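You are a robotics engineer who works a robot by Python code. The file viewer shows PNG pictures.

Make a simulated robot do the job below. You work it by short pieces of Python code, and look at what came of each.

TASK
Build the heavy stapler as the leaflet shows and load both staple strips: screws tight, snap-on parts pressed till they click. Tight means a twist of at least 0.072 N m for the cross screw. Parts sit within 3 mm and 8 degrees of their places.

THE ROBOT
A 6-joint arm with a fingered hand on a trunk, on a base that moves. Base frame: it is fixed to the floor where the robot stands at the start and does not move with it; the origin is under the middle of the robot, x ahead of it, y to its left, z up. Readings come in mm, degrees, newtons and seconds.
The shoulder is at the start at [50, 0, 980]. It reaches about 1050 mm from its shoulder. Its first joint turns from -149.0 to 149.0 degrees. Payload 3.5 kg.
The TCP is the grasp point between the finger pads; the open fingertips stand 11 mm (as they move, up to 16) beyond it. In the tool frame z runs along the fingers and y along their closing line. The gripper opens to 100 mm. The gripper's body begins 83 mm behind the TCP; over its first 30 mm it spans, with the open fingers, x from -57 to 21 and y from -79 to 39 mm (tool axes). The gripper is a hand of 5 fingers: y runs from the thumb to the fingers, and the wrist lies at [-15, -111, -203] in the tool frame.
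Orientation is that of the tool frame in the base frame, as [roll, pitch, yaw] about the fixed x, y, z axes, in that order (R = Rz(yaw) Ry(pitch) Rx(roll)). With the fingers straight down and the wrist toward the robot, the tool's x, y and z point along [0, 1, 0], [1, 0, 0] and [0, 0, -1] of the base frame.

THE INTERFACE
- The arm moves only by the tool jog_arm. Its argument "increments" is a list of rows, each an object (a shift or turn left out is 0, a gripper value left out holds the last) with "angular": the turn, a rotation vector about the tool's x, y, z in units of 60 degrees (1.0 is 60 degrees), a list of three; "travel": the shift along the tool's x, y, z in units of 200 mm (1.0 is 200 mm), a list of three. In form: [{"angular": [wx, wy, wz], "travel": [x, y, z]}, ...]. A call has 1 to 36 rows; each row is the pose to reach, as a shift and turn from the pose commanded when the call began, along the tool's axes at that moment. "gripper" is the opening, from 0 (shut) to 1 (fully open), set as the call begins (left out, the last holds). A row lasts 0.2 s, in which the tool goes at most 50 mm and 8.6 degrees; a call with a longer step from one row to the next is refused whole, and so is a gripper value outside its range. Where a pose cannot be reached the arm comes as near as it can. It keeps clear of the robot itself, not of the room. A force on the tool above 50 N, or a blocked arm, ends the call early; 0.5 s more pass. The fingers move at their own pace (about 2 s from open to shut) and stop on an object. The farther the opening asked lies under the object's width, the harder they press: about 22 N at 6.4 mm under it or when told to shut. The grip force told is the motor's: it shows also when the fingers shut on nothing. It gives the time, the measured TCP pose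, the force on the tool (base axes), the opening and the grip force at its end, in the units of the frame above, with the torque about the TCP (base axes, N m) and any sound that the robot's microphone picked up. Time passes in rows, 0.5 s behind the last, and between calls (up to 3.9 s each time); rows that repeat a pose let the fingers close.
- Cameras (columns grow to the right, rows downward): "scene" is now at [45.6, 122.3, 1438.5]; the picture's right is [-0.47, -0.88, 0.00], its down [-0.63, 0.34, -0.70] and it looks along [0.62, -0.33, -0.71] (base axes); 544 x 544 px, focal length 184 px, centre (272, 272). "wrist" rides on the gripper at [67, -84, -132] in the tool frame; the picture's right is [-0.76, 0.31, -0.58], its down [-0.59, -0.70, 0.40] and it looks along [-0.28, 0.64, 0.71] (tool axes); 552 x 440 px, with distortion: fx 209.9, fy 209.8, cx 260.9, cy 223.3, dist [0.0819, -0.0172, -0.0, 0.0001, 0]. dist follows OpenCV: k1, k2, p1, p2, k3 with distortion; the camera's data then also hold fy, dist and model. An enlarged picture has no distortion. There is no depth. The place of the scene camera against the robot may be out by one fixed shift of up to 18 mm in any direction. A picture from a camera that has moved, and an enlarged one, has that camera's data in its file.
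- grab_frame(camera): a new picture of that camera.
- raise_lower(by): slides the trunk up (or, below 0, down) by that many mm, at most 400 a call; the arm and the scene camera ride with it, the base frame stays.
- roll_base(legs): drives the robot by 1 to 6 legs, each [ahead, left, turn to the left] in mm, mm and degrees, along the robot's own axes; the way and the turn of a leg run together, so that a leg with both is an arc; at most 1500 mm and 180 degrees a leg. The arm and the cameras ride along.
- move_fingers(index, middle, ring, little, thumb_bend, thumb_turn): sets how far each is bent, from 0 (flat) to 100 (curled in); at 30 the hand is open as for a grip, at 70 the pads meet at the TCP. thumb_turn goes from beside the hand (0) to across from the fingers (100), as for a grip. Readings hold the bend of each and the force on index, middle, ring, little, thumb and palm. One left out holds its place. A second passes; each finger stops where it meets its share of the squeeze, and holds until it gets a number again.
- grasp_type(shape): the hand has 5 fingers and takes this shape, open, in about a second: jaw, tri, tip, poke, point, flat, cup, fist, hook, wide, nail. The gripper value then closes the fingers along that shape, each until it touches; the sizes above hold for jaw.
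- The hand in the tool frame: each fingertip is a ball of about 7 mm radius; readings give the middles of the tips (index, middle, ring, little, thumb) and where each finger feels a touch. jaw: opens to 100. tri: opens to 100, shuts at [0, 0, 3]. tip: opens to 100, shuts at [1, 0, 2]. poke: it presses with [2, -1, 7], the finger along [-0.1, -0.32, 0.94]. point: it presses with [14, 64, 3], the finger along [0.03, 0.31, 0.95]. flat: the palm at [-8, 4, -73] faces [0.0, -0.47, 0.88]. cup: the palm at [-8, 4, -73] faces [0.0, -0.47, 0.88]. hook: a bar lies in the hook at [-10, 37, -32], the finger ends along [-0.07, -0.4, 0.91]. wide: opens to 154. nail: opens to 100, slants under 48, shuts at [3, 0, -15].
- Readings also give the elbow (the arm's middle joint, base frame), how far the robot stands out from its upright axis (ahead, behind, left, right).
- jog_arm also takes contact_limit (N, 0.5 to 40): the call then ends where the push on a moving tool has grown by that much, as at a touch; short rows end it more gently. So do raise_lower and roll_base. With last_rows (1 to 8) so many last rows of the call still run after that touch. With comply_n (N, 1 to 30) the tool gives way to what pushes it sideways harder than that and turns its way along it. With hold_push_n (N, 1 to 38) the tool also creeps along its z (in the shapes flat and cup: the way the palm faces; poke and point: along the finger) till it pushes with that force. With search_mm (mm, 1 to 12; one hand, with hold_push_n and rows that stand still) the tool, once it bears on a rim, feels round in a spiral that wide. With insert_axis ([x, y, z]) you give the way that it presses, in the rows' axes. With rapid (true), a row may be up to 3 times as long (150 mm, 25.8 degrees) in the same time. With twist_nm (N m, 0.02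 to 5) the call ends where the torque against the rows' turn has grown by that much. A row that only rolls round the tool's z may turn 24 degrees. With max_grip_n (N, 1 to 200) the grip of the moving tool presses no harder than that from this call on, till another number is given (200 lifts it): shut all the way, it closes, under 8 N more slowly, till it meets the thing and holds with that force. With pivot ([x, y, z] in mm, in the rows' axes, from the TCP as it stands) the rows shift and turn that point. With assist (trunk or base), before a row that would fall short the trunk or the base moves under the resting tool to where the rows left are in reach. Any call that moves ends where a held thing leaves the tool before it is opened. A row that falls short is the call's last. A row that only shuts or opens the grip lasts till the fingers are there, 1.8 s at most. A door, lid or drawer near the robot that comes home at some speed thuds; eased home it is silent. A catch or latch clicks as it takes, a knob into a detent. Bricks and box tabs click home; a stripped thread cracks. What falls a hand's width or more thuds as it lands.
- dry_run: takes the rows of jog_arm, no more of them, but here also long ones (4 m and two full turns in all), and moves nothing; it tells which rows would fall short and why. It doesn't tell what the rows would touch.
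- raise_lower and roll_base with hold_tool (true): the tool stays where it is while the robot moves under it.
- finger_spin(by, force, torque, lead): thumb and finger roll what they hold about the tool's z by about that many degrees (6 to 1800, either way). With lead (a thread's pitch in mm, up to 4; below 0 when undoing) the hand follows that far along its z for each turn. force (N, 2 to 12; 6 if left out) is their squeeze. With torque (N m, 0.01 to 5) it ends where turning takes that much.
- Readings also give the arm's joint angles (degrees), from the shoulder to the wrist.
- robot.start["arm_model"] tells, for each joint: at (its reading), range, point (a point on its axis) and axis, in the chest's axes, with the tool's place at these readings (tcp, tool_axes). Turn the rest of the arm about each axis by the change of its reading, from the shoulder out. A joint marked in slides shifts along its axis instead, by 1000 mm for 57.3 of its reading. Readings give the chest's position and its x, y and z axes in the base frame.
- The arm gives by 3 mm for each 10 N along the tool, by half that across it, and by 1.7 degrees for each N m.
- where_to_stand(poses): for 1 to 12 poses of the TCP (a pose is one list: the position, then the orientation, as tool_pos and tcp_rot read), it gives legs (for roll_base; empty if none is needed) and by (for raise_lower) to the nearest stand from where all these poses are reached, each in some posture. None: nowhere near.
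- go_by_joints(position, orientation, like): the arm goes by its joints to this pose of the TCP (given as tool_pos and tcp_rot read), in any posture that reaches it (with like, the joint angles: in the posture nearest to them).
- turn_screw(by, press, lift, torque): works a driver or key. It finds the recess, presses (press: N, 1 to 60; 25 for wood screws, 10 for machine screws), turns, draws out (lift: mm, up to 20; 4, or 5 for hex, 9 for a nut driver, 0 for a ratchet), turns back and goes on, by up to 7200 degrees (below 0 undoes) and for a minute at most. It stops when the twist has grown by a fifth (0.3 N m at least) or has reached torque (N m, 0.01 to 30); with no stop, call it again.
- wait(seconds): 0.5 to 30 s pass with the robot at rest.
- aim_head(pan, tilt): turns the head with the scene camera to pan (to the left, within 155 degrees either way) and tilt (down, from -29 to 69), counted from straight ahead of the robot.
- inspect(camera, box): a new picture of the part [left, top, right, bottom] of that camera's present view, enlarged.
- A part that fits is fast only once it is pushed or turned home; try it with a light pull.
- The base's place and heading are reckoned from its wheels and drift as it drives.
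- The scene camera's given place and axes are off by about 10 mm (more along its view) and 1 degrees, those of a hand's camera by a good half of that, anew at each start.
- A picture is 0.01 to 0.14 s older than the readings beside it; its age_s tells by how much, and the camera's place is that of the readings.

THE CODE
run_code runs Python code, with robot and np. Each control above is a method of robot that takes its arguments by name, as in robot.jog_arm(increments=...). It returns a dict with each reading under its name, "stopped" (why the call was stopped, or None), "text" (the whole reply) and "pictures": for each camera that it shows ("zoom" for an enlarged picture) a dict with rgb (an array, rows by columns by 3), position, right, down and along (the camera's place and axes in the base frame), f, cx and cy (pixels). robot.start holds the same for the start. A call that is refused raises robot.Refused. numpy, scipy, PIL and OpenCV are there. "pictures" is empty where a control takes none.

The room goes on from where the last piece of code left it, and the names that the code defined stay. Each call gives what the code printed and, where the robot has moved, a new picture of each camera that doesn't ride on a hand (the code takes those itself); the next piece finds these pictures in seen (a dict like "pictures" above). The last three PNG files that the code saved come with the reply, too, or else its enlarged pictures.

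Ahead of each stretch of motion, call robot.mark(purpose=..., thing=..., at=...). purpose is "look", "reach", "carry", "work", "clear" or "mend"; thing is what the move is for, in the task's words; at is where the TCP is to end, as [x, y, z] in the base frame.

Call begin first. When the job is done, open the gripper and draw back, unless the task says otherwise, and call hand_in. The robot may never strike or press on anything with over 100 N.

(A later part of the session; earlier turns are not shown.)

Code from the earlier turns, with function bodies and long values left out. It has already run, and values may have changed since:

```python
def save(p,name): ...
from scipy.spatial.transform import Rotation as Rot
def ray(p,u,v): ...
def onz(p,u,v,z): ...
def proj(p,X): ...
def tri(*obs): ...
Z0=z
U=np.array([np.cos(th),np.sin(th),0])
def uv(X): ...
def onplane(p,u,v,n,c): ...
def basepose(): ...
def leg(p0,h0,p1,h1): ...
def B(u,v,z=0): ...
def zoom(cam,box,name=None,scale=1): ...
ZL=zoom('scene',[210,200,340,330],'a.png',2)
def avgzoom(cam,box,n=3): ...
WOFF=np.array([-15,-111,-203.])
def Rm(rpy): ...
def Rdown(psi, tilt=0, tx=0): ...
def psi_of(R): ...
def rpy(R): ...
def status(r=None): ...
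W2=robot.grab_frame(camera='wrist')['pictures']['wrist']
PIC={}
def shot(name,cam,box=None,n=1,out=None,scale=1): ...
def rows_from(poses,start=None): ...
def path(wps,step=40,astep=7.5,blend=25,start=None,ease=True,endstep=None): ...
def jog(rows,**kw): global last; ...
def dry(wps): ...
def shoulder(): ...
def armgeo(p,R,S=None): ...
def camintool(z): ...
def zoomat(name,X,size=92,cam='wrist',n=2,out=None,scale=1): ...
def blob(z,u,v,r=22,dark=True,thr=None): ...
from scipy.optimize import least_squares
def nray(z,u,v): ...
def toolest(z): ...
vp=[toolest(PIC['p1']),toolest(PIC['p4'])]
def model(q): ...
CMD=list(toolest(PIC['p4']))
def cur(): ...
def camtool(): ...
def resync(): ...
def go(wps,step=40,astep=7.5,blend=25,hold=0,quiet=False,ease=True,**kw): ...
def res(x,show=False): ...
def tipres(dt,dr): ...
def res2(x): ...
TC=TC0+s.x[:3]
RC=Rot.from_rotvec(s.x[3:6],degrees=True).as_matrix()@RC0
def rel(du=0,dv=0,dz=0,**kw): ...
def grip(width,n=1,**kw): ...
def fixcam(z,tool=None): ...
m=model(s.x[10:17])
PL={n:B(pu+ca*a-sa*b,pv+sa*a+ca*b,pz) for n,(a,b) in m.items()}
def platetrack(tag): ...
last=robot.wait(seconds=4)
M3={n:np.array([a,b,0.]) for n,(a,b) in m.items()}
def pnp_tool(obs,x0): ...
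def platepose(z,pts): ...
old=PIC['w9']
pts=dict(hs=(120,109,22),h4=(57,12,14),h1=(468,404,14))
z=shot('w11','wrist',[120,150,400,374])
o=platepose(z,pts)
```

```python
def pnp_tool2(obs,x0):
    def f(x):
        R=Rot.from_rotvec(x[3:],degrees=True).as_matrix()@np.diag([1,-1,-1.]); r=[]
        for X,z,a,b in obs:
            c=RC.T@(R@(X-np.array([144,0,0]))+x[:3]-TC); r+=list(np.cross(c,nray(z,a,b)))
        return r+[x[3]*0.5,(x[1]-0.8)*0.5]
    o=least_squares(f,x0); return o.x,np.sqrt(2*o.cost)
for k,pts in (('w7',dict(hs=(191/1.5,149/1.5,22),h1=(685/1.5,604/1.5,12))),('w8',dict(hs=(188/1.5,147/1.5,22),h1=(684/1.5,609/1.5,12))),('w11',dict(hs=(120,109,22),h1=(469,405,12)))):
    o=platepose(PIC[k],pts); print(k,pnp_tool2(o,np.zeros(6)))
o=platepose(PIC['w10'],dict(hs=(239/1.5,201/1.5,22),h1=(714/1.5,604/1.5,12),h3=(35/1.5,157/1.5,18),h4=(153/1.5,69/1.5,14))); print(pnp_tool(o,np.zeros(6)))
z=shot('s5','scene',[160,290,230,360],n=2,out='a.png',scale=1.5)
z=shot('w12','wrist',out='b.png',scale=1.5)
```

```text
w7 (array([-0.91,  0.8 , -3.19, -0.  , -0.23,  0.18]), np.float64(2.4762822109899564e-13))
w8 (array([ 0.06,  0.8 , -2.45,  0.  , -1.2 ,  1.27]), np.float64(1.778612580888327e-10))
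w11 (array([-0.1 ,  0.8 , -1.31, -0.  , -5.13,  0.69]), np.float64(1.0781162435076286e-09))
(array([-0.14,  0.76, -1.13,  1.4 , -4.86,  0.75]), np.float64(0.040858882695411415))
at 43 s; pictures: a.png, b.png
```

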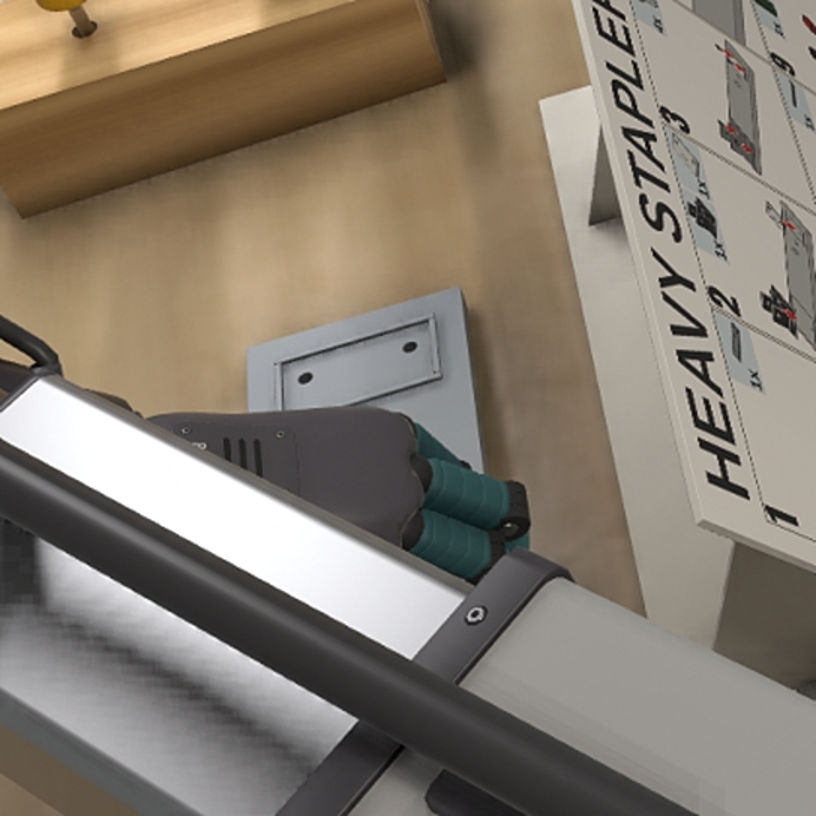

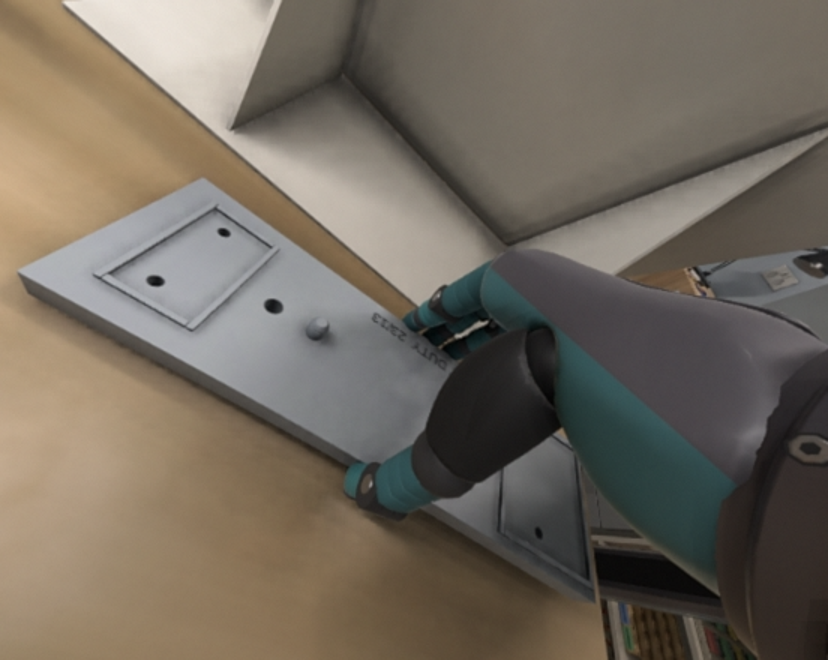

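```python
ZT=860.0
w3=fixcam(PIC['w3']); W2['tcp']=PIC['p1']['tcp']; w2=fixcam(W2,vp[0]); w4=fixcam(PIC['w4'],vp[2]); w12=fixcam(PIC['w12'])
for n,(a,b) in dict(blk_l=(111,142),blk_r=(322,196),sheet=(355,225),supp_r=(380,281),sheet_l=(463,605),sheet_lf=(558,522)).items(): print(n,uv(onz(w3,a/1.5,b/1.5,ZT)))
for n,(a,b) in dict(sheet=(126,95),supp_r=(249,184),sheet_f=(288,65),supp_rf=(347,131)).items(): print(n,uv(onz(w4,a/1.5,b/1.5,ZT+1)))
t1=PIC['t1']; s5=PIC['s5']
print('scene',[uv(onz(t1,a/2,b/2,ZT)) for a,b in [(408,942),(872,795),(976,815),(1032,949),(969,565),(92,840)]])
P=onz(w3,322/1.5,196/1.5,ZT); print('blk top',uv(onplane(w3,346/1.5,152/1.5,U,P@U)))
print('leaf top r',[uv(onplane(w3,568/1.5,5/1.5,U,uu)) for uu in (770,780,790)], uv(tri((w3,568/1.5,5/1.5),(t1,927/2,324/2))[0]))
print('supp top',uv(onplane(w3,555/1.5,167/1.5,U,onz(w3,380/1.5,281/1.5,ZT)@U)))
for n,o in dict(redtop=[(t1,567/2,390/2),(ZL,848/2,56/2),(Z0,230,86)],yeltop=[(t1,362/2,516/2),(ZL,751/2,59/2),(Z0,118,124)],redhole=[(t1,692/2,673/2),(w3,293/1.5,106/1.5),(Z0,249,298)],yelhole=[(t1,477/2,737/2),(w3,190/1.5,60/1.5),(Z0,141,288)]).items():
    X,e=tri(*o); print(n,uv(X),e)
```

```text
blk_l [841.77 531.66 860.  ]
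blk_r [839.74 337.93 860.  ]
sheet [802.83 300.8  860.  ]
supp_r [718.55 291.99 860.  ]
sheet_l [380.88 330.34 860.  ]
sheet_lf [368.05 140.12 860.  ]
sheet [802.18 302.88 861.  ]
supp_r [716.89 292.44 861.  ]
sheet_f [788.08 109.29 861.  ]
supp_rf [704.17 117.84 861.  ]
scene [array([834.89, 534.5 , 860.  ]), array([829.11, 344.19, 860.  ]), array([796.26, 305.05, 860.  ]), array([711.7 , 299.76, 860.  ]), array([959.59, 273.56, 860.  ]), array([958.15, 655.54, 860.  ])]
blk top [839.74 338.91 927.03]
leaf top r [array([ 770.  ,  295.36, 1125.02]), array([ 780.  ,  283.8 , 1124.71]), array([ 790.  ,  272.24, 1124.4 ])] [ 797.38  262.34 1123.19]
supp top [ 718.55  226.25 1063.58]
redtop [ 833.16  391.86 1104.65] [5.5, 1.9, 3.7]
yeltop [ 830.52  472.22 1075.43] [6.1, 2.8, 3.4]
redhole [856.24 398.23 938.55] [4.3, 2.3, 3.5]
yelhole [853.05 481.52 941.84] [4.0, 2.0, 3.8]
at 43 s; pictures: none, as the robot has not moved
```

```python
robot.mark(purpose='mend',thing='stapler base plate',at=list(B(586,412,871)))
rel(dz=-15,step=3,ease=False,contact_limit=10)
grip(100,n=3); status()
resync()
go([(CMD[0]+B(10,0,14),CMD[1]),(B(586,412,893),Rdown(-93.8))],step=12,blend=6)
def drive(u,v,hd=None,hold=True,via=()):
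    global last
    p0,h0=basepose(); h1=h0 if hd is None else hd-37.85
    pts=[(p0,h0)]+[(B(a,b),c-37.85) for a,b,c in via]+[(B(u,v),h1)]
    legs=[leg(*pts[i],*pts[i+1]) for i in range(len(pts)-1)]
    last=robot.roll_base(legs=legs,hold_tool=hold) if hold else robot.roll_base(legs=legs)
    resync(); status(); print('   base',uv(basepose()[0])[:2],round(basepose()[1]+37.85,1))
drive(0,300)
z=shot('w13','wrist',out='a.png',scale=1.5)
```

```text
t 44.8 uv [556.33 413.32 876.9 ] psi -93.9 zaxis [ -0.   -0.5 -57.3] F [ -0.41   0.69 -10.9 ] T [-151.  -67.  -20.] w 79.9 gf 21.7 ff [9.2, 7.8, 2.5, 0.1, 20.0, 0.0] J [-31.7, 78.3, 0.0, 9.7, -28.9, -102.2, 128.6] stop stopped in row 5: the force on the tool changed by as much as was asked; the commanded pose now lies on the row's line, as far along as the tool got {}
   cmd [557.18 413.79 876.35] meas-cmd [0. 0. 0.] [0. 0. 0.]
t 46.4 uv [556.14 412.91 876.6 ] psi -93.9 zaxis [ -0.   -0.3 -57.3] F [ 0.7  -0.09 -1.2 ] T [-8. -6.  0.] w 99.8 gf 0.1 ff [0.0, 0.0, 0.0, 0.0, 0.0, 0.1] J [-31.6, 78.2, 0.0, 9.7, -28.7, -102.0, 128.5] stop None {}
t 47.7 uv [585.23 412.47 894.2 ] psi -93.9 zaxis [  0.    0.3 -57.3] F [-0.48  0.13  0.  ] T [-14.   2. -10.] w 99.8 gf 0.1 ff [0.0, 0.0, 0.1, 0.1, 0.0, 0.1] J [-29.9, 80.2, 0.0, 10.7, -29.2, -102.7, 126.2] stop None {}
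   cmd [586. 412. 893.] meas-cmd [-0.49  0.44  0.95] [ 0.3  -0.07 -0.09]
t 51.0 uv [585.74 405.78 893.  ] psi -94.0 zaxis [  0.    0.3 -57.3] F [-0.31  0.39  0.7 ] T [ 22.   4. -10.] w 99.8 gf 0.0 ff [0.1, 0.0, 0.0, 0.1, 0.0, 0.0] J [-19.5, 78.7, 0.0, 5.8, -32.5, -96.0, 118.1] stop None {}
   base [  3.72 296.07] 3.1
at 51 s; pictures: scene, a.png
```

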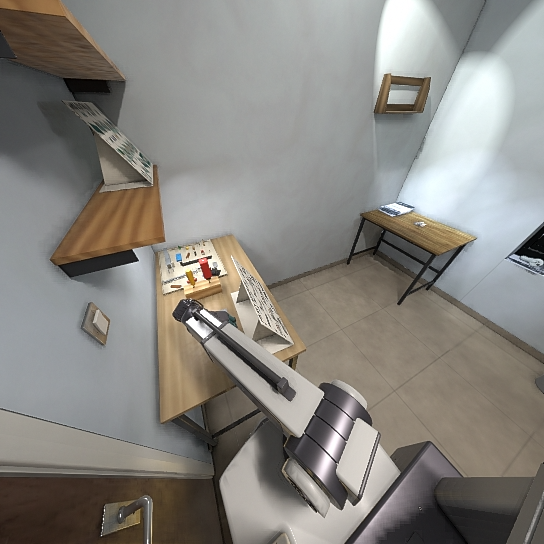

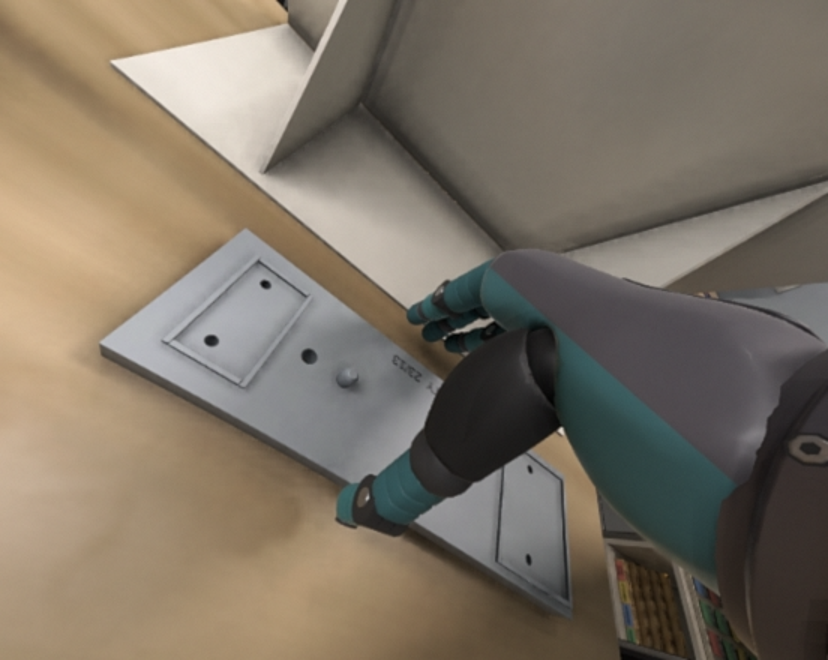

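```python
ZP=876.2
def R2(a): a=np.radians(a); return np.array([[np.cos(a),-np.sin(a)],[np.sin(a),np.cos(a)]])
def fit2d(A,Bp):
    A=np.array(A);Bp=np.array(Bp); a=A-A.mean(0); b=Bp-Bp.mean(0)
    ang=np.degrees(np.arctan2((a[:,0]*b[:,1]-a[:,1]*b[:,0]).sum(),(a*b).sum())); t=Bp.mean(0)-R2(ang)@A.mean(0)
    return t,ang,np.linalg.norm(A@R2(ang).T+t-Bp,axis=1)
def locplate(z,pts,sc=1.0,zz=ZP,tool=None):
    q=fixcam(z,tool); A=[];Bp=[]
    for n,(a,b,r) in pts.items():
        x,y=(blob(z,a/sc,b/sc,r=r,thr=0.8)[:2] if r else (a/sc,b/sc)); A.append(M3[n][:2]); Bp.append(uv(onz(q,x,y,zz))[:2])
    t,ang,e=fit2d(A,Bp); print('plate origin',t,'ang %.2f'%ang,'centre',t+R2(ang)@[144.2,0],e); return t,ang
t,ang=locplate(PIC['w13'],dict(h3=(210,340,10),h4=(265,284,9),hs=(308,356,11),h1=(528,560,7),h2=(530,469,7)),1.5)
q=fixcam(PIC['w13'])
for n,(a,b) in dict(sheet=(110,61),supp_r=(263,172),sheet_f=(288,24),supp_rf=(360,102)).items(): print(n,uv(onz(q,a/1.5,b/1.5,ZT+2)))
z=shot('t2','scene',[170,240,260,330],n=2,out='a.png',scale=2)
z=zoomat('sh',B(802,302,860),out='b.png')
```

```text
plate origin [413.32 423.43] ang -4.47 centre [557.08 412.2 ] [0.31 0.29 0.23 0.35 0.48]
sheet [801.49 301.46 862.  ]
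supp_r [715.98 294.76 862.  ]
sheet_f [787.39 110.26 862.  ]
supp_rf [703.55 117.05 862.  ]
at 51 s; pictures: a.png, b.png
```

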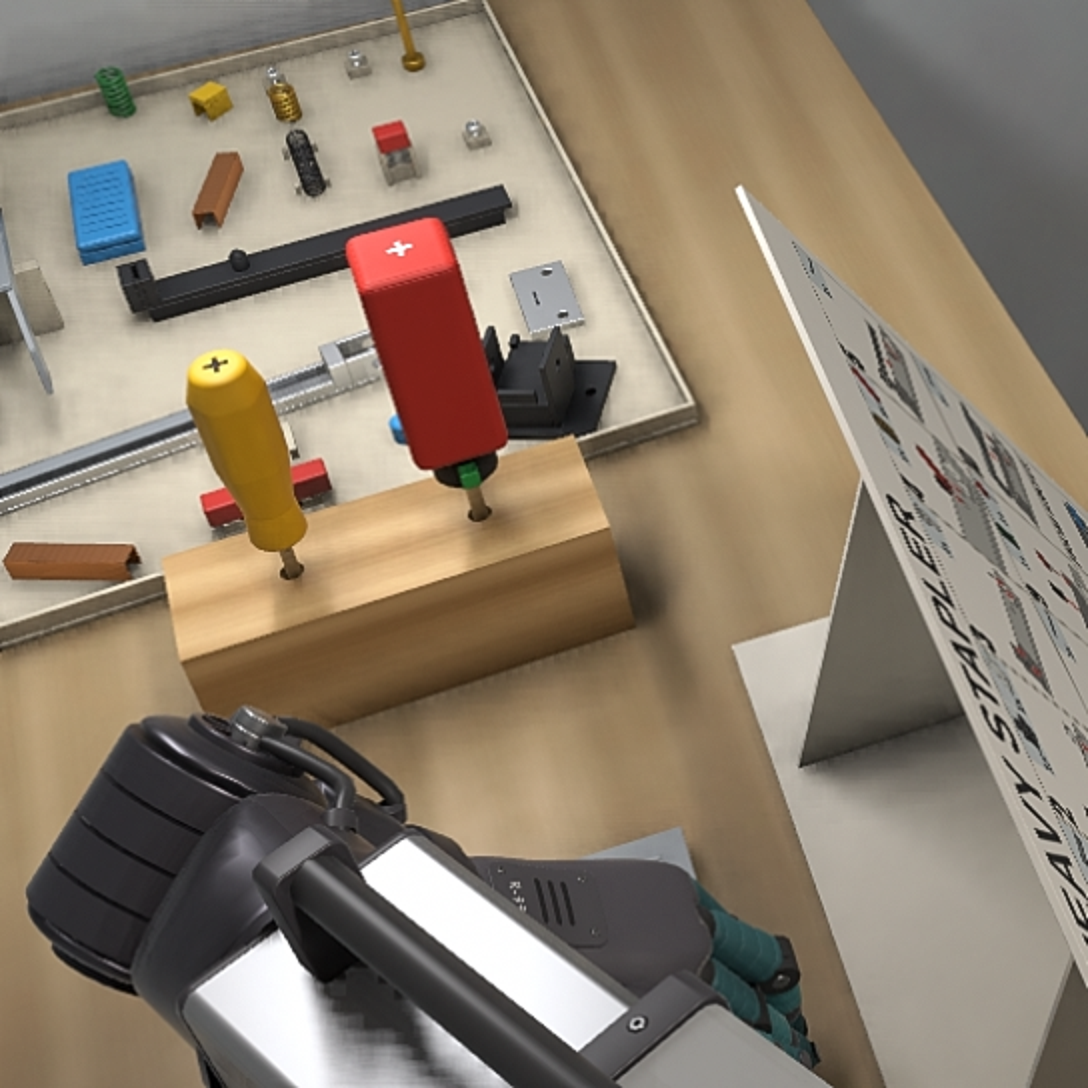

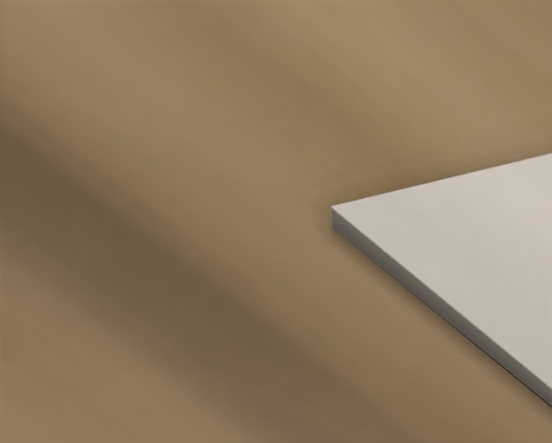

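```python
c=t+R2(ang)@[144.2+24,0]; Rg=Rdown(ang-90)
robot.mark(purpose='reach',thing='stapler base plate',at=list(B(c[0],c[1],870)))
go([(B(c[0],c[1],890),Rg),(B(c[0],c[1],878),Rg)],step=12,blend=5,quiet=True)
go([(B(c[0],c[1],869.3),Rg)],step=3,ease=False,contact_limit=6)
grip(0,n=6); status()
robot.mark(purpose='carry',thing='stapler base plate',at=list(B(680,404,878)))
rel(dz=11,step=1.5,ease=False,hold=1)
z=shot('w14','wrist',out='a.png',scale=1.5)
```

```text
t 53.5 uv [581.91 408.75 869.9 ] psi -94.6 zaxis [  0.    0.  -57.3] F [-0.53  0.85  1.1 ] T [-42.   5. -50.] w 99.4 gf 0.1 ff [0.0, 0.7, 0.0, 0.0, 0.5, 0.1] J [-20.1, 76.4, 0.0, 6.0, -32.2, -94.8, 120.2] stop None {}
   cmd [581.01 410.33 869.3 ] meas-cmd [ 0.59 -0.66  0.59] [-0.01 -0.03 -0.03]
t 55.2 uv [581.42 409.39 870.2 ] psi -94.3 zaxis [  0.1   0.4 -57.3] F [0.81 0.75 5.8 ] T [219. -70. 100.] w 83.0 gf 22.3 ff [11.7, 6.6, 2.9, 0.1, 25.4, 0.0] J [-20.0, 76.5, 0.0, 6.0, -32.1, -94.5, 119.9] stop None {}
t 57.1 uv [582.69 409.87 875.2 ] psi -94.4 zaxis [  0.    0.  -57.3] F [ -0.54  -0.93 -12.8 ] T [ 69. -73.  10.] w 81.3 gf 21.6 ff [11.8, 7.2, 2.9, 0.1, 22.7, 0.0] J [-20.1, 77.0, 0.0, 6.0, -32.4, -95.1, 119.8] stop None {}
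   cmd [581.01 410.33 880.3 ] meas-cmd [ 1.01 -0.22 -5.  ] [ 0.01 -0.06  0.08]
at 57 s; pictures: scene, a.png
```

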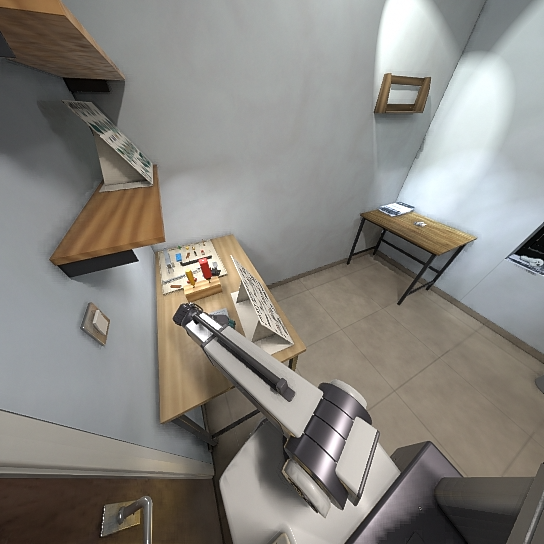

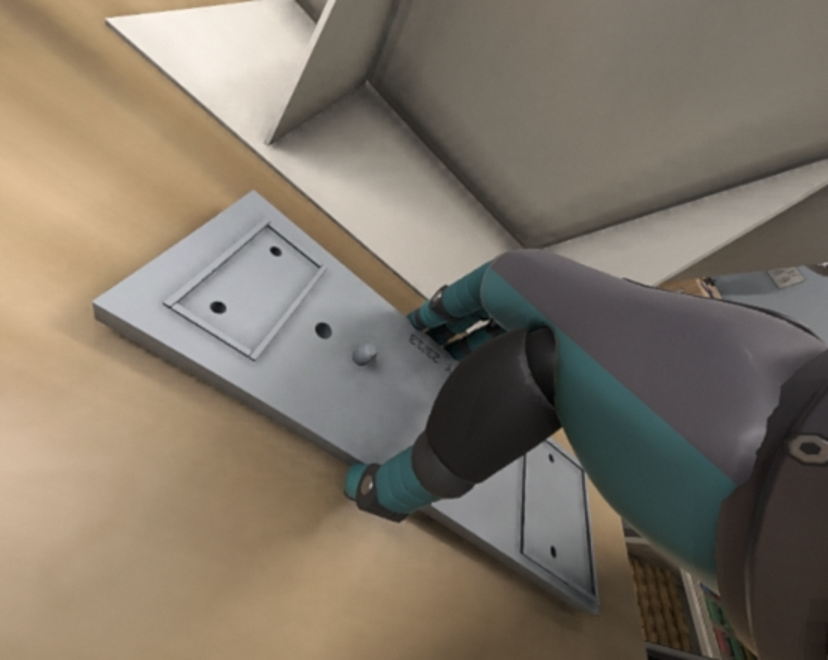

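```python
def plate_in_hand(pts_guess=None):
    z=shot('wp','wrist',[60,130,420,417]); obs=[]
    x=PH.copy(); R=Rot.from_rotvec(x[3:],degrees=True).as_matrix()@np.diag([1,-1,-1.])
    zz=dict(z); zz['position']=TC; zz['right'],zz['down'],zz['along']=RC.T
    for n,r in (('h3',16),('h4',14),('hs',18),('h1',12),('h2',12)):
        a,b=proj(zz,R@(M3[n]-[144,0,0])+x[:3])[0]
        try: xx,yy,ar=blob(z,a,b,r=r,thr=0.75); obs.append((M3[n],z,xx,yy))
        except Exception as e: pass
    x,e=pnp_tool(obs,x); PH[:]=x; p,Rt=toolest(z); R=Rot.from_rotvec(x[3:],degrees=True).as_matrix()@np.diag([1,-1,-1.])
    print('in hand',x,'err %.4f'%e,len(obs),{n:uv(p+Rt@(R@(M3[n]-[144,0,0])+x[:3])) for n in ('fl','fr','nl','nr')})
PH=np.array([-24,0,-3,0,1,0.])
plate_in_hand()
z0=CMD[0][2]+4
go([(B(600,409,z0),Rdown(-101.5)),(B(632,407,z0),Rdown(-114))],step=6,astep=2.2,blend=5,contact_limit=12)
plate_in_hand()
z=shot('w15','wrist',out='a.png',scale=1.5)
```

```text
in hand [-25.49   0.05  -3.03  -0.77   0.81   0.24] err 0.1320 5 {'fl': array([704.02, 443.84, 879.91]), 'fr': array([696.98, 356.92, 881.06]), 'nl': array([416.61, 467.07, 875.56]), 'nr': array([409.56, 380.15, 876.71])}
t 60.7 uv [632.76 405.58 884.  ] psi -113.7 zaxis [  0.1  -0.  -57.3] F [ -0.25  -1.46 -13.1 ] T [ 31. -39.  90.] w 82.6 gf 21.5 ff [9.1, 7.9, 3.4, 0.0, 20.1, 0.0] J [-16.4, 79.2, 0.0, 10.3, -27.0, -104.7, 132.2] stop None {}
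   cmd [632.  407.  884.3] meas-cmd [ 1.27 -0.58 -0.42] [-0.08 -0.06  0.29]
in hand [-24.78   2.05  -1.77  -8.25   1.01   1.19] err 2.0810 5 {'fl': array([759.01, 393.01, 882.32]), 'fr': array([722.54, 314.79, 894.88]), 'nl': array([497.33, 514.06, 876.35]), 'nr': array([460.86, 435.85, 888.91])}
at 61 s; pictures: scene, a.png
```

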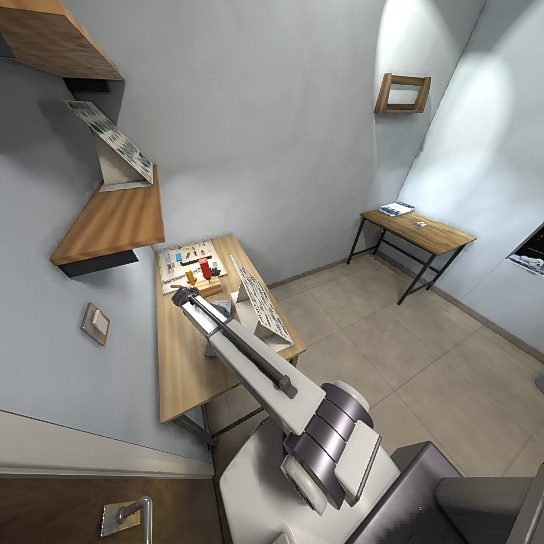

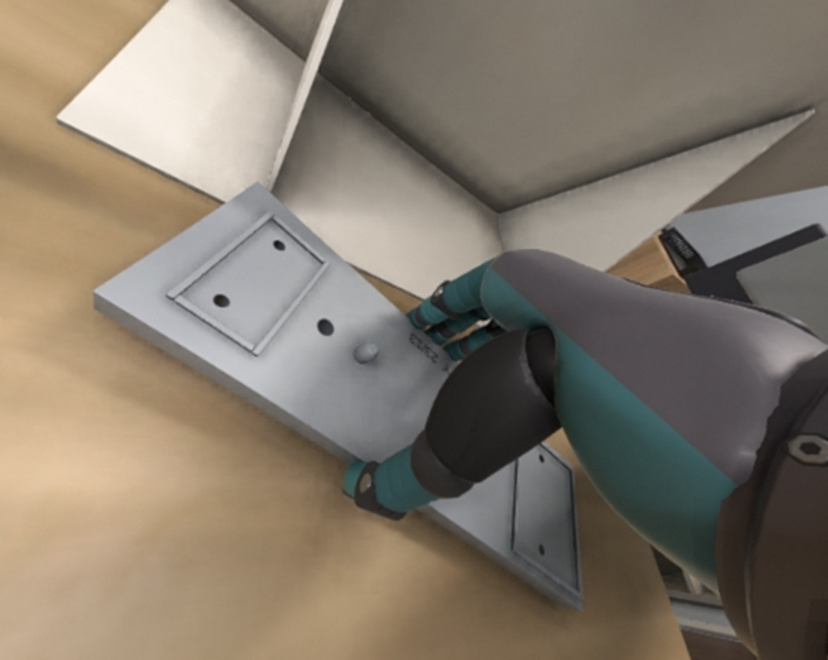

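```python
print(armgeo(B(681,404,z0),Rdown(-131.5)))
go([(B(681,404,z0),Rdown(-131.5))],step=6,astep=2.2,contact_limit=10)
z=shot('w16','wrist',out='a.png',scale=1.5)
z=shot('t3','scene',[170,245,260,335],n=2,out='b.png',scale=1.5)
```

```text
{'W': array([ 743.32,  497.07, 1087.3 ]), 'L': 728, 'elev': -10, 'bend': 111}
t 63.3 uv [681.86 402.2  884.6 ] psi -131.4 zaxis [ -0.1  -0.4 -57.3] F [ -0.74  -1.33 -13.1 ] T [ 43. -55. 190.] w 79.5 gf 22.1 ff [10.7, 7.2, 3.5, 0.1, 21.6, 0.1] J [-13.1, 80.2, 0.0, 14.3, -20.6, -111.5, 145.3] stop None {}
   cmd [681.  404.  884.3] meas-cmd [ 1.23 -0.93 -0.15] [-0.38  0.09  0.18]
at 63 s; pictures: scene, a.png, b.png
```

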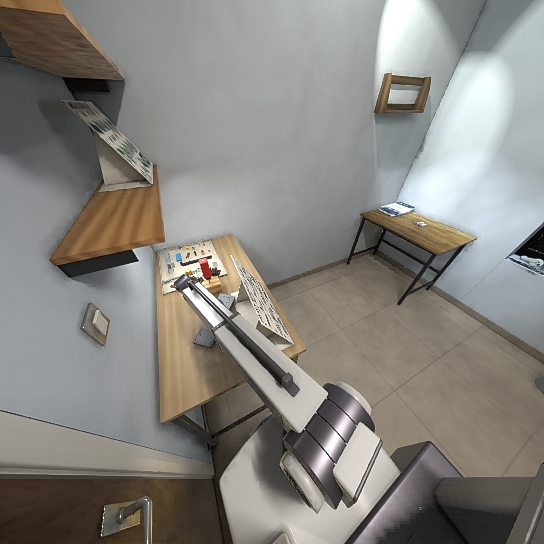

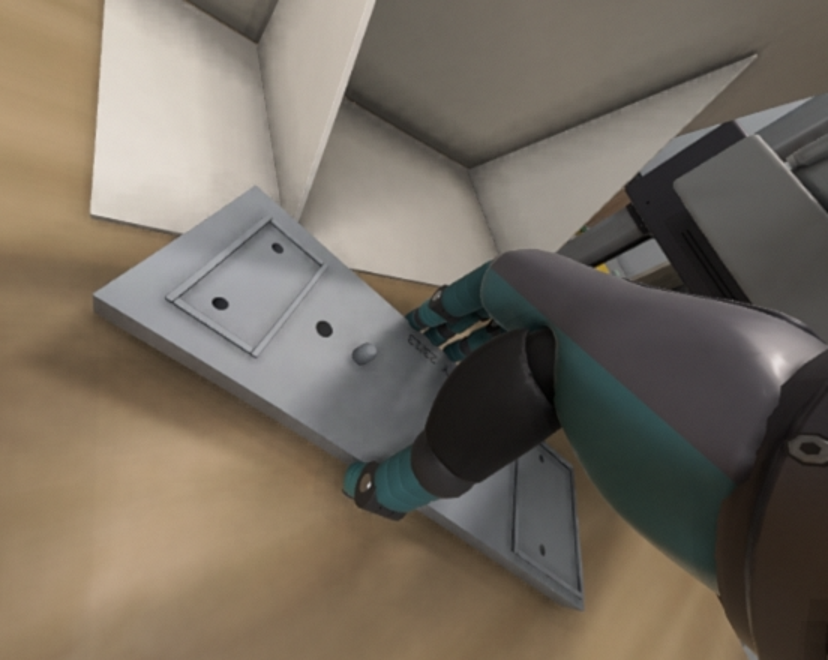

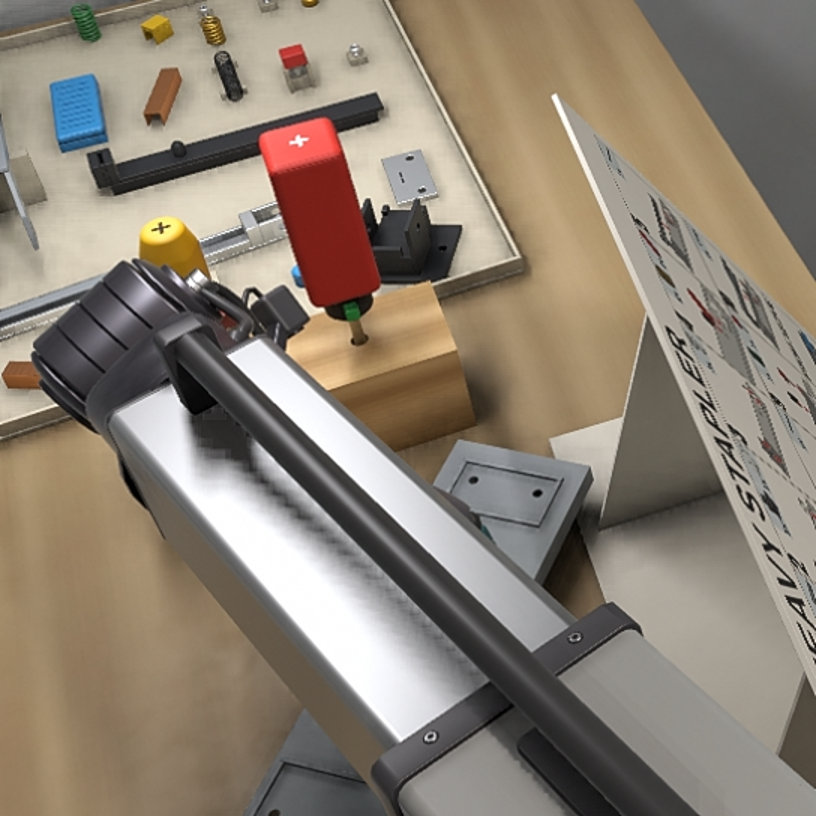

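```python
go([(B(691.5,394.7,z0),Rdown(-131.5))],step=6,contact_limit=8)
rel(dz=-13,step=3,ease=False,contact_limit=10)
grip(100,n=3); status(); resync()
robot.mark(purpose='reach',thing='stapler base plate',at=list(B(520,565,872)))
p=CMD[0]
go([(p+B(-4,4,25),CMD[1]),(B(620,470,925),Rdown(-100)),(B(540,545,920),Rdown(-42))],step=30,blend=12)
z=shot('w17','wrist',out='a.png',scale=1.5)
```

```text
t 64.6 uv [692.03 394.66 883.6 ] psi -131.6 zaxis [ -0.1  -0.3 -57.3] F [ -0.75   0.31 -14.  ] T [-37. -67. -40.] w 79.5 gf 22.1 ff [10.6, 7.1, 3.3, 0.1, 22.3, 0.0] J [-12.1, 80.3, 0.0, 14.8, -20.9, -111.3, 144.6] stop None {}
   cmd [691.5 394.7 884.3] meas-cmd [ 0.8   0.39 -0.98] [-0.29  0.08 -0.12]
t 66.3 uv [691.07 393.78 876.1 ] psi -131.9 zaxis [ -0.2  -0.4 -57.3] F [ 1.8   0.13 -9.8 ] T [ -37.   47. -100.] w 79.5 gf 22.1 ff [10.6, 7.2, 3.4, 0.1, 22.5, 0.0] J [-12.1, 79.8, 0.0, 14.9, -20.8, -111.0, 144.9] stop stopped in row 5: the force on the tool changed by as much as was asked; the commanded pose now lies on the row's line, as far along as the tool got {}
   cmd [691.77 394.47 875.98] meas-cmd [0. 0. 0.] [0. 0. 0.]
t 68.1 uv [690.76 394.17 875.6 ] psi -131.2 zaxis [  0.1   0.  -57.3] F [-0.29 -0.61  0.3 ] T [ -1.  50. -20.] w 99.7 gf 0.1 ff [0.0, 0.0, 0.0, 0.1, 0.1, 0.0] J [-12.1, 79.7, 0.0, 14.8, -20.7, -110.5, 144.5] stop None {}
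t 72.2 uv [541.37 544.04 922.4 ] psi -42.2 zaxis [ -0.2  -0.2 -57.3] F [ 0.35 -0.61  0.  ] T [ -6.   8. -20.] w 99.7 gf 0.1 ff [0.0, 0.1, 0.1, 0.0, 0.0, 0.0] J [-34.9, 80.3, 0.0, 1.8, -37.5, -76.4, 87.8] stop None {}
   cmd [540. 545. 920.] meas-cmd [ 1.19 -0.66  1.66] [-0.14  0.12 -0.13]
at 72 s; pictures: scene, a.png
```

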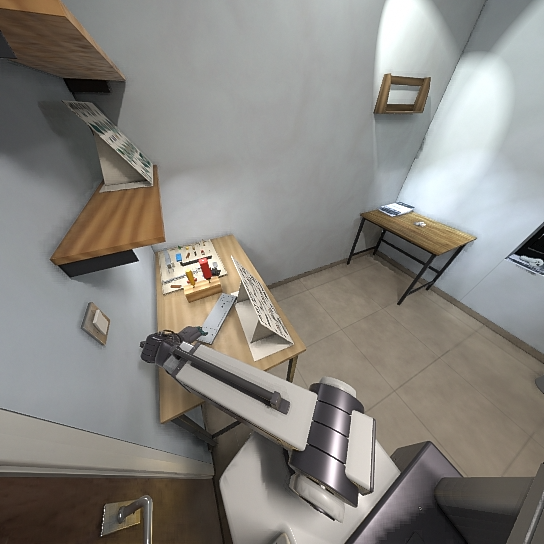

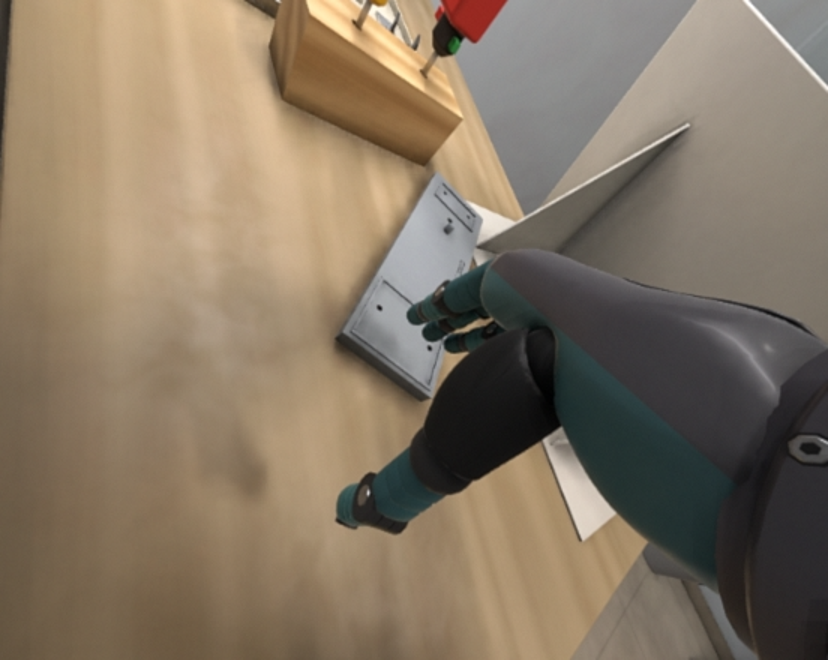

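```python
def findplate(t,ang,names=('h1','h2','hs','h3','h4'),zz=ZP,show=False,r=None):
    A=[];Bp=[]
    for n in names:
        X=B(*(t+R2(ang)@M3[n][:2]),zz); z=zoomat('tmp',X,n=1); q=fixcam(z); a,b=proj(q,X)[0]
        d=np.linalg.norm(X-q['position']); rr=int((r or 9)*z['f']/d)
        try:
            x,y,ar=blob(z,a,b,r=rr,thr=0.7); P=uv(onz(q,x,y,zz))[:2]; A.append(M3[n][:2]); Bp.append(P)
            if show: print(n,P,round(ar*(d/z['f'])**2,1))
        except Exception as e: print(n,'missed')
    t,ang,e=fit2d(A,Bp); print('plate origin',t,'ang %.2f'%ang,'front',t+R2(ang)@[288.4,0],e); return t,ang
q=fixcam(PIC['w17'])
c={n:uv(onz(q,a/1.5,b/1.5,zz)) for n,(a,b,zz) in dict(nl=(341,333,876),nr=(432,394,876),fl=(438,173,878),fr=(483,218,880),blk=(425,166,860),supp=(476,246,864)).items()}; print(c)
t,ang,e=fit2d([M3[n][:2] for n in ('nl','nr','fl','fr')],[c[n][:2] for n in ('nl','nr','fl','fr')]); print(t,ang,e)
z=shot('w18','wrist',[215,95,345,199],out='a.png',scale=1.5)
```

```text
{'nl': array([595.08, 541.49, 876.  ]), 'nr': array([539.84, 473.36, 876.  ]), 'fl': array([807.21, 342.49, 878.  ]), 'fr': array([751.54, 280.77, 880.  ]), 'blk': array([839.05, 335.21, 860.  ]), 'supp': array([716.35, 295.73, 864.  ])}
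[567.19 507.04] -42.55209376572644 [2.83 2.64 2.52 1.64]
at 72 s; pictures: a.png
```

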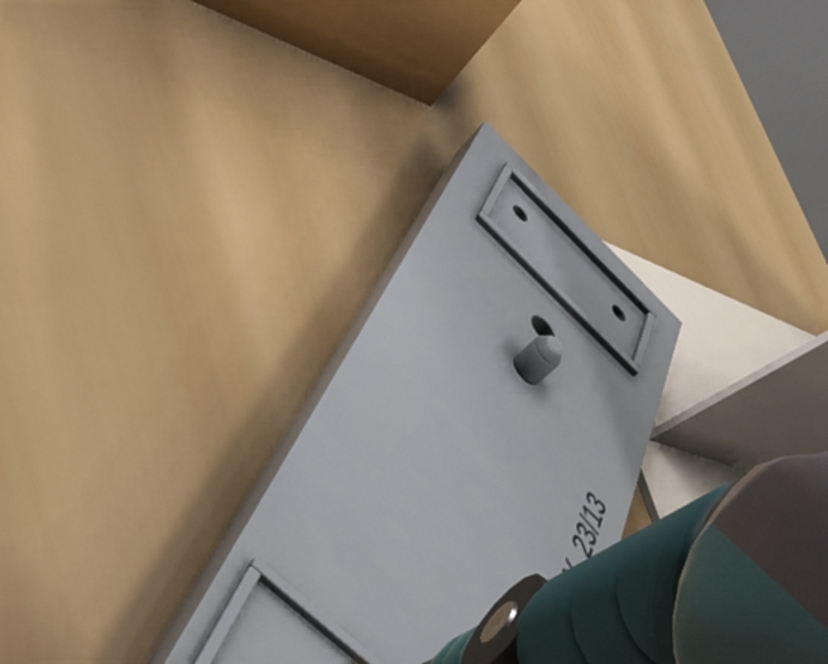

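```python
ph=-42.3; d=B(np.cos(np.radians(ph)),np.sin(np.radians(ph))); nn=B(-np.sin(np.radians(ph)),np.cos(np.radians(ph)))
P0=B(567.2,507,872.7)-72*d+6*nn; Rg=Rdown(ph)
go([(P0+[0,0,30],Rg),(P0,Rg)],step=20,blend=8,quiet=True)
robot.mark(purpose='work',thing='stapler base plate',at=list(P0+195*d))
go([(P0+58*d,Rg)],step=5,ease=False,contact_limit=20)
print(last['fingertips'])
z=shot('w19','wrist',out='a.png',scale=1.5)
z=shot('t4','scene',[180,265,270,355],n=1,out='b.png',scale=1.5)
```

```text
t 76.7 uv [561.67 522.32 872.9 ] psi -42.9 zaxis [ -0.5   0.2 -57.3] F [-4.65  3.86 -1.4 ] T [  77.   47. -130.] w 99.7 gf 0.1 ff [0.0, 3.1, 3.5, 0.1, 0.0, 0.1] J [-31.3, 75.3, 0.0, 2.6, -37.8, -70.7, 88.4] stop None {}
   cmd [560.88 520.86 872.7 ] meas-cmd [0.48 1.97 0.34] [ 0.26  0.52 -0.48]
[[5.2, 56.1, -0.9], [-10.6, 58.4, 2.3], [-27.5, 59.2, -0.1], [-43.3, 53.1, -20.9], [0.3, -58.2, 2.7]]
at 77 s; pictures: scene, a.png, b.png
```

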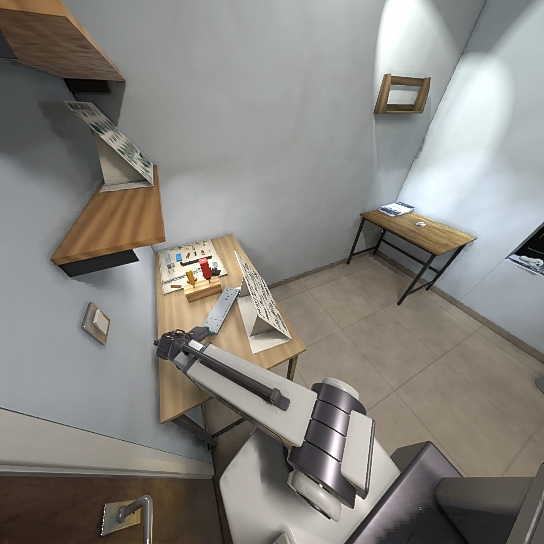

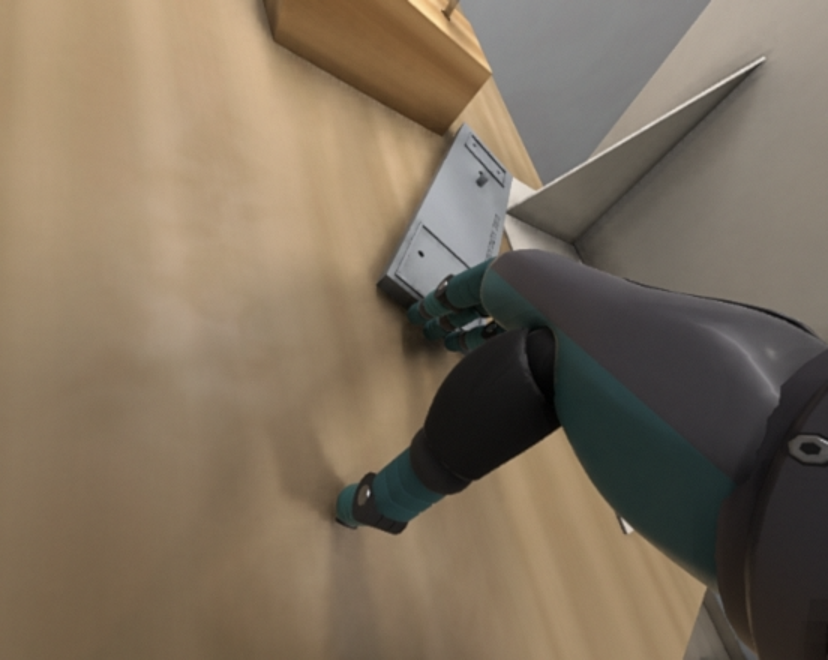

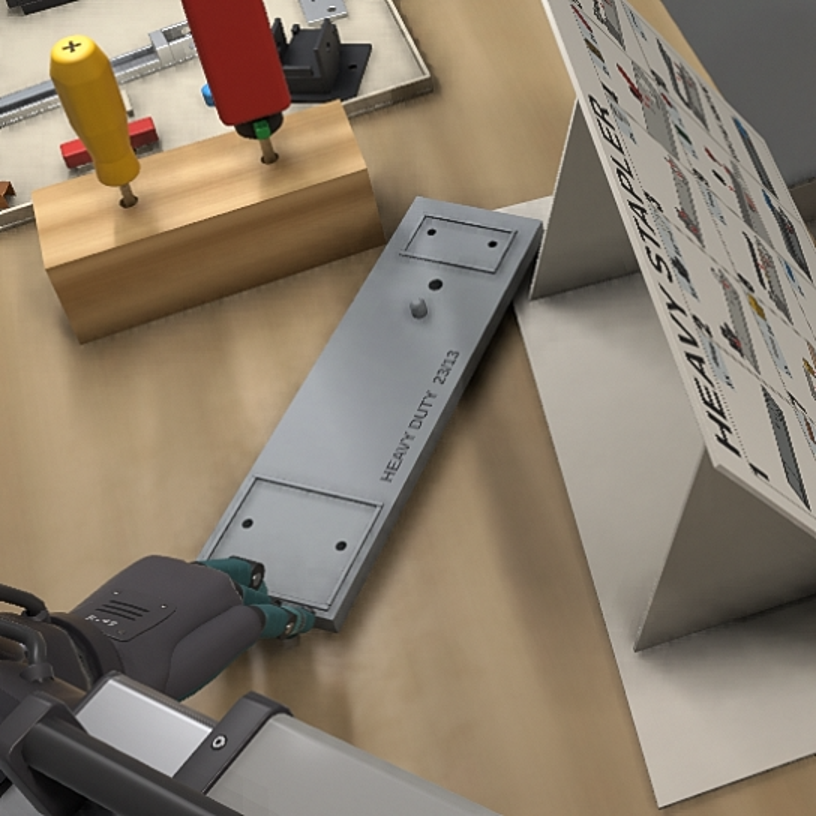

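```python
z=shot('w20','wrist',[255,55,375,151],out='a.png',scale=1.5); q=fixcam(z)
q2=fixcam(PIC['w19'])
c={n:uv(onz(q2,a/1.5,b/1.5,zz)) for n,(a,b,zz) in dict(nl=(385,274,876),fl=(466,123,878),fr=(513,177,880),blk=(445,135,860),supp=(507,210,864),suppf=(572,244,864),sheet_l=(626,533,864)).items()}; print(c)
z=shot('t5','scene',[215,240,315,370],n=1,out='b.png',scale=1.5)
q3=fixcam(PIC['w17']); print('sheet_l before',uv(onz(q3,581/1.5,541/1.5,864)))
for n,o in dict(redhole=[(q3,424/1.5,75/1.5),(w3,293/1.5,106/1.5)],yelhole=[(q3,358/1.5,25/1.5),(w3,190/1.5,60/1.5)]).items():
    print(n,[uv(onz(p,a,b,927)) for p,a,b in o])
```

```text
{'nl': array([633.96, 508.49, 876.  ]), 'fl': array([848.31, 312.1 , 878.  ]), 'fr': array([787.69, 253.7 , 880.  ]), 'blk': array([841.41, 333.17, 860.  ]), 'supp': array([748.75, 268.24, 864.  ]), 'suppf': array([723.31, 106.06, 864.  ]), 'sheet_l': array([417.81, 332.8 , 864.  ])}
sheet_l before [383.65 335.31 864.  ]
redhole [array([879.71, 382.84, 927.  ]), array([878.56, 389.04, 927.  ])]
yelhole [array([884.19, 469.35, 927.  ]), array([880.45, 476.54, 927.  ])]
at 77 s; pictures: a.png, b.png
```

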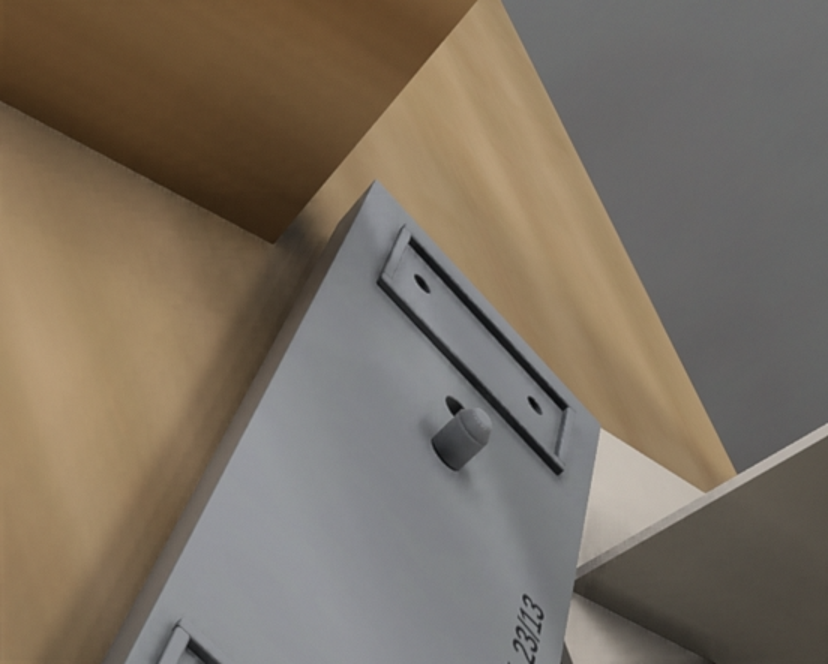

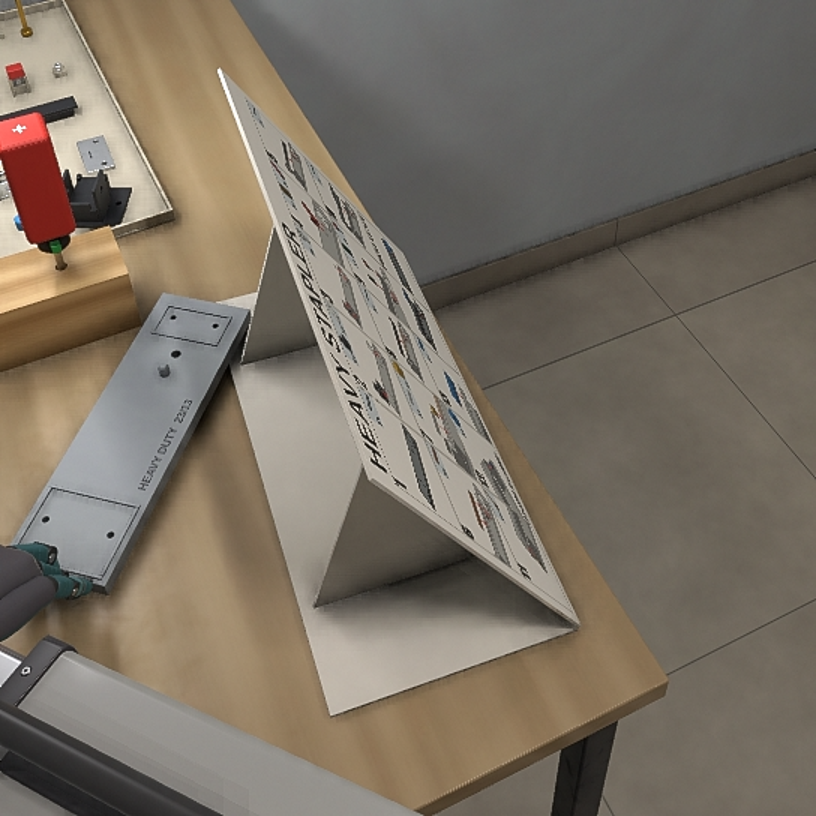

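```python
t3=PIC['t3']; Sx=shoulder(); Wx=t3['tcp'][0]+t3['tcp'][1]@WOFF; bx=(Wx-Sx)/np.linalg.norm(Wx-Sx); side=np.cross([0,0,1.],bx); side/=np.linalg.norm(side); up=np.cross(bx,side)
for n,(a,b) in dict(collarR=(640,618),collarL=(374,768),tubeR=(268,340),tubeL=(108,412),houseL=(34,355),houseF=(125,262),cam=(280,315)).items():
    print(n,[np.round([(X-Sx)@bx,(X-Sx)@side]) for X in [onplane(t3,a/1.5,b/1.5,up,Sx@up+h) for h in (0,30,50)]])
print(np.linalg.norm(Wx-Sx))
print('peg',uv(onz(q,452/1.5,449/1.5,878.5)), 'hs',uv(onz(q,455/1.5,408/1.5,879)),'h3',uv(onz(q,422/1.5,283/1.5,879)),uv(onz(q,535/1.5,405/1.5,880)))
p8=fixcam(PIC['p4'],vp[1]); pb=fixcam(PIC['w10'])
print('peg top',uv(tri((fixcam(PIC['p2'],vp[0]),369/1.5,456/1.5),(fixcam(PIC['w4'],vp[2]),291/1.5,372/1.5),(fixcam(PIC['w5']),338/1.5,320/1.5))[0]),uv(PL['hs']))
```

```text
collarR [array([380., -66.]), array([352., -54.]), array([333., -46.])]
collarL [array([394.,  40.]), array([365.,  44.]), array([345.,  48.])]
tubeR [array([673., -46.]), array([625., -35.]), array([594., -29.])]
tubeL [array([681.,  31.]), array([634.,  36.]), array([602.,  40.])]
houseL [array([759.,  40.]), array([706.,  44.]), array([671.,  48.])]
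houseF [array([805., -24.]), array([749., -15.]), array([712.,  -9.])]
cam [array([688., -59.]), array([640., -48.]), array([608., -40.])]
730.5033224799865
peg [755.02 339.09 878.5 ] hs [769.46 329.85 879.  ] h3 [812.58 317.47 879.  ] [783.62 288.26 880.  ]
peg top [609.85 423.73 888.21] [632.53 424.   876.17]
at 77 s; pictures: none, as the robot has not moved
```

```python
robot.mark(purpose='mend',thing='stapler base plate',at=list(B(755,339,889)))
p=CMD[0]
go([(p-6*d+[0,0,14],CMD[1]),(p+20*d+[0,0,55],CMD[1])],step=25,blend=8,quiet=True)
last=robot.grasp_type(shape='tri'); print(last['fingertips'],last['bend'])
go([(B(753,341,915),Rdown(-75))],gripper=0.2,hold=2)
print(last['fingertips'],last['bend'])
z=zoomat('w21',B(755,339,890),size=130,out='a.png',scale=1.5)
```

```text
[[8.1, 55.8, 0.4], [-8.7, 58.8, 4.4], [-25.1, -14.5, -38.1], [-36.1, -12.6, -39.9], [0.3, -58.2, 2.7]] [30.0, 30.0, 92.0, 90.0, 28.0, 98.0]
t 81.4 uv [754.14 339.83 915.5 ] psi -75.1 zaxis [ -0.2   0.3 -57.3] F [-0.92 -1.1  -0.2 ] T [ 0.  0. 10.] w 19.1 gf 0.0 ff [0.1, 0.0, 0.0, 0.0, 0.1, 0.0] J [-9.3, 82.3, 0.0, 11.6, -37.0, -82.4, 92.3] stop None {}
   cmd [753. 341. 915.] meas-cmd [ 1.52 -0.84  0.66] [ 0.22  0.14 -0.03]
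[[8.6, 16.8, 3.5], [-8.8, 17.0, 4.0], [-23.3, -17.4, -41.5], [-33.7, -15.3, -48.6], [0.3, -17.4, 2.9]] [62.0, 62.0, 94.0, 96.0, 63.0, 100.0]
at 81 s; pictures: scene, a.png
```

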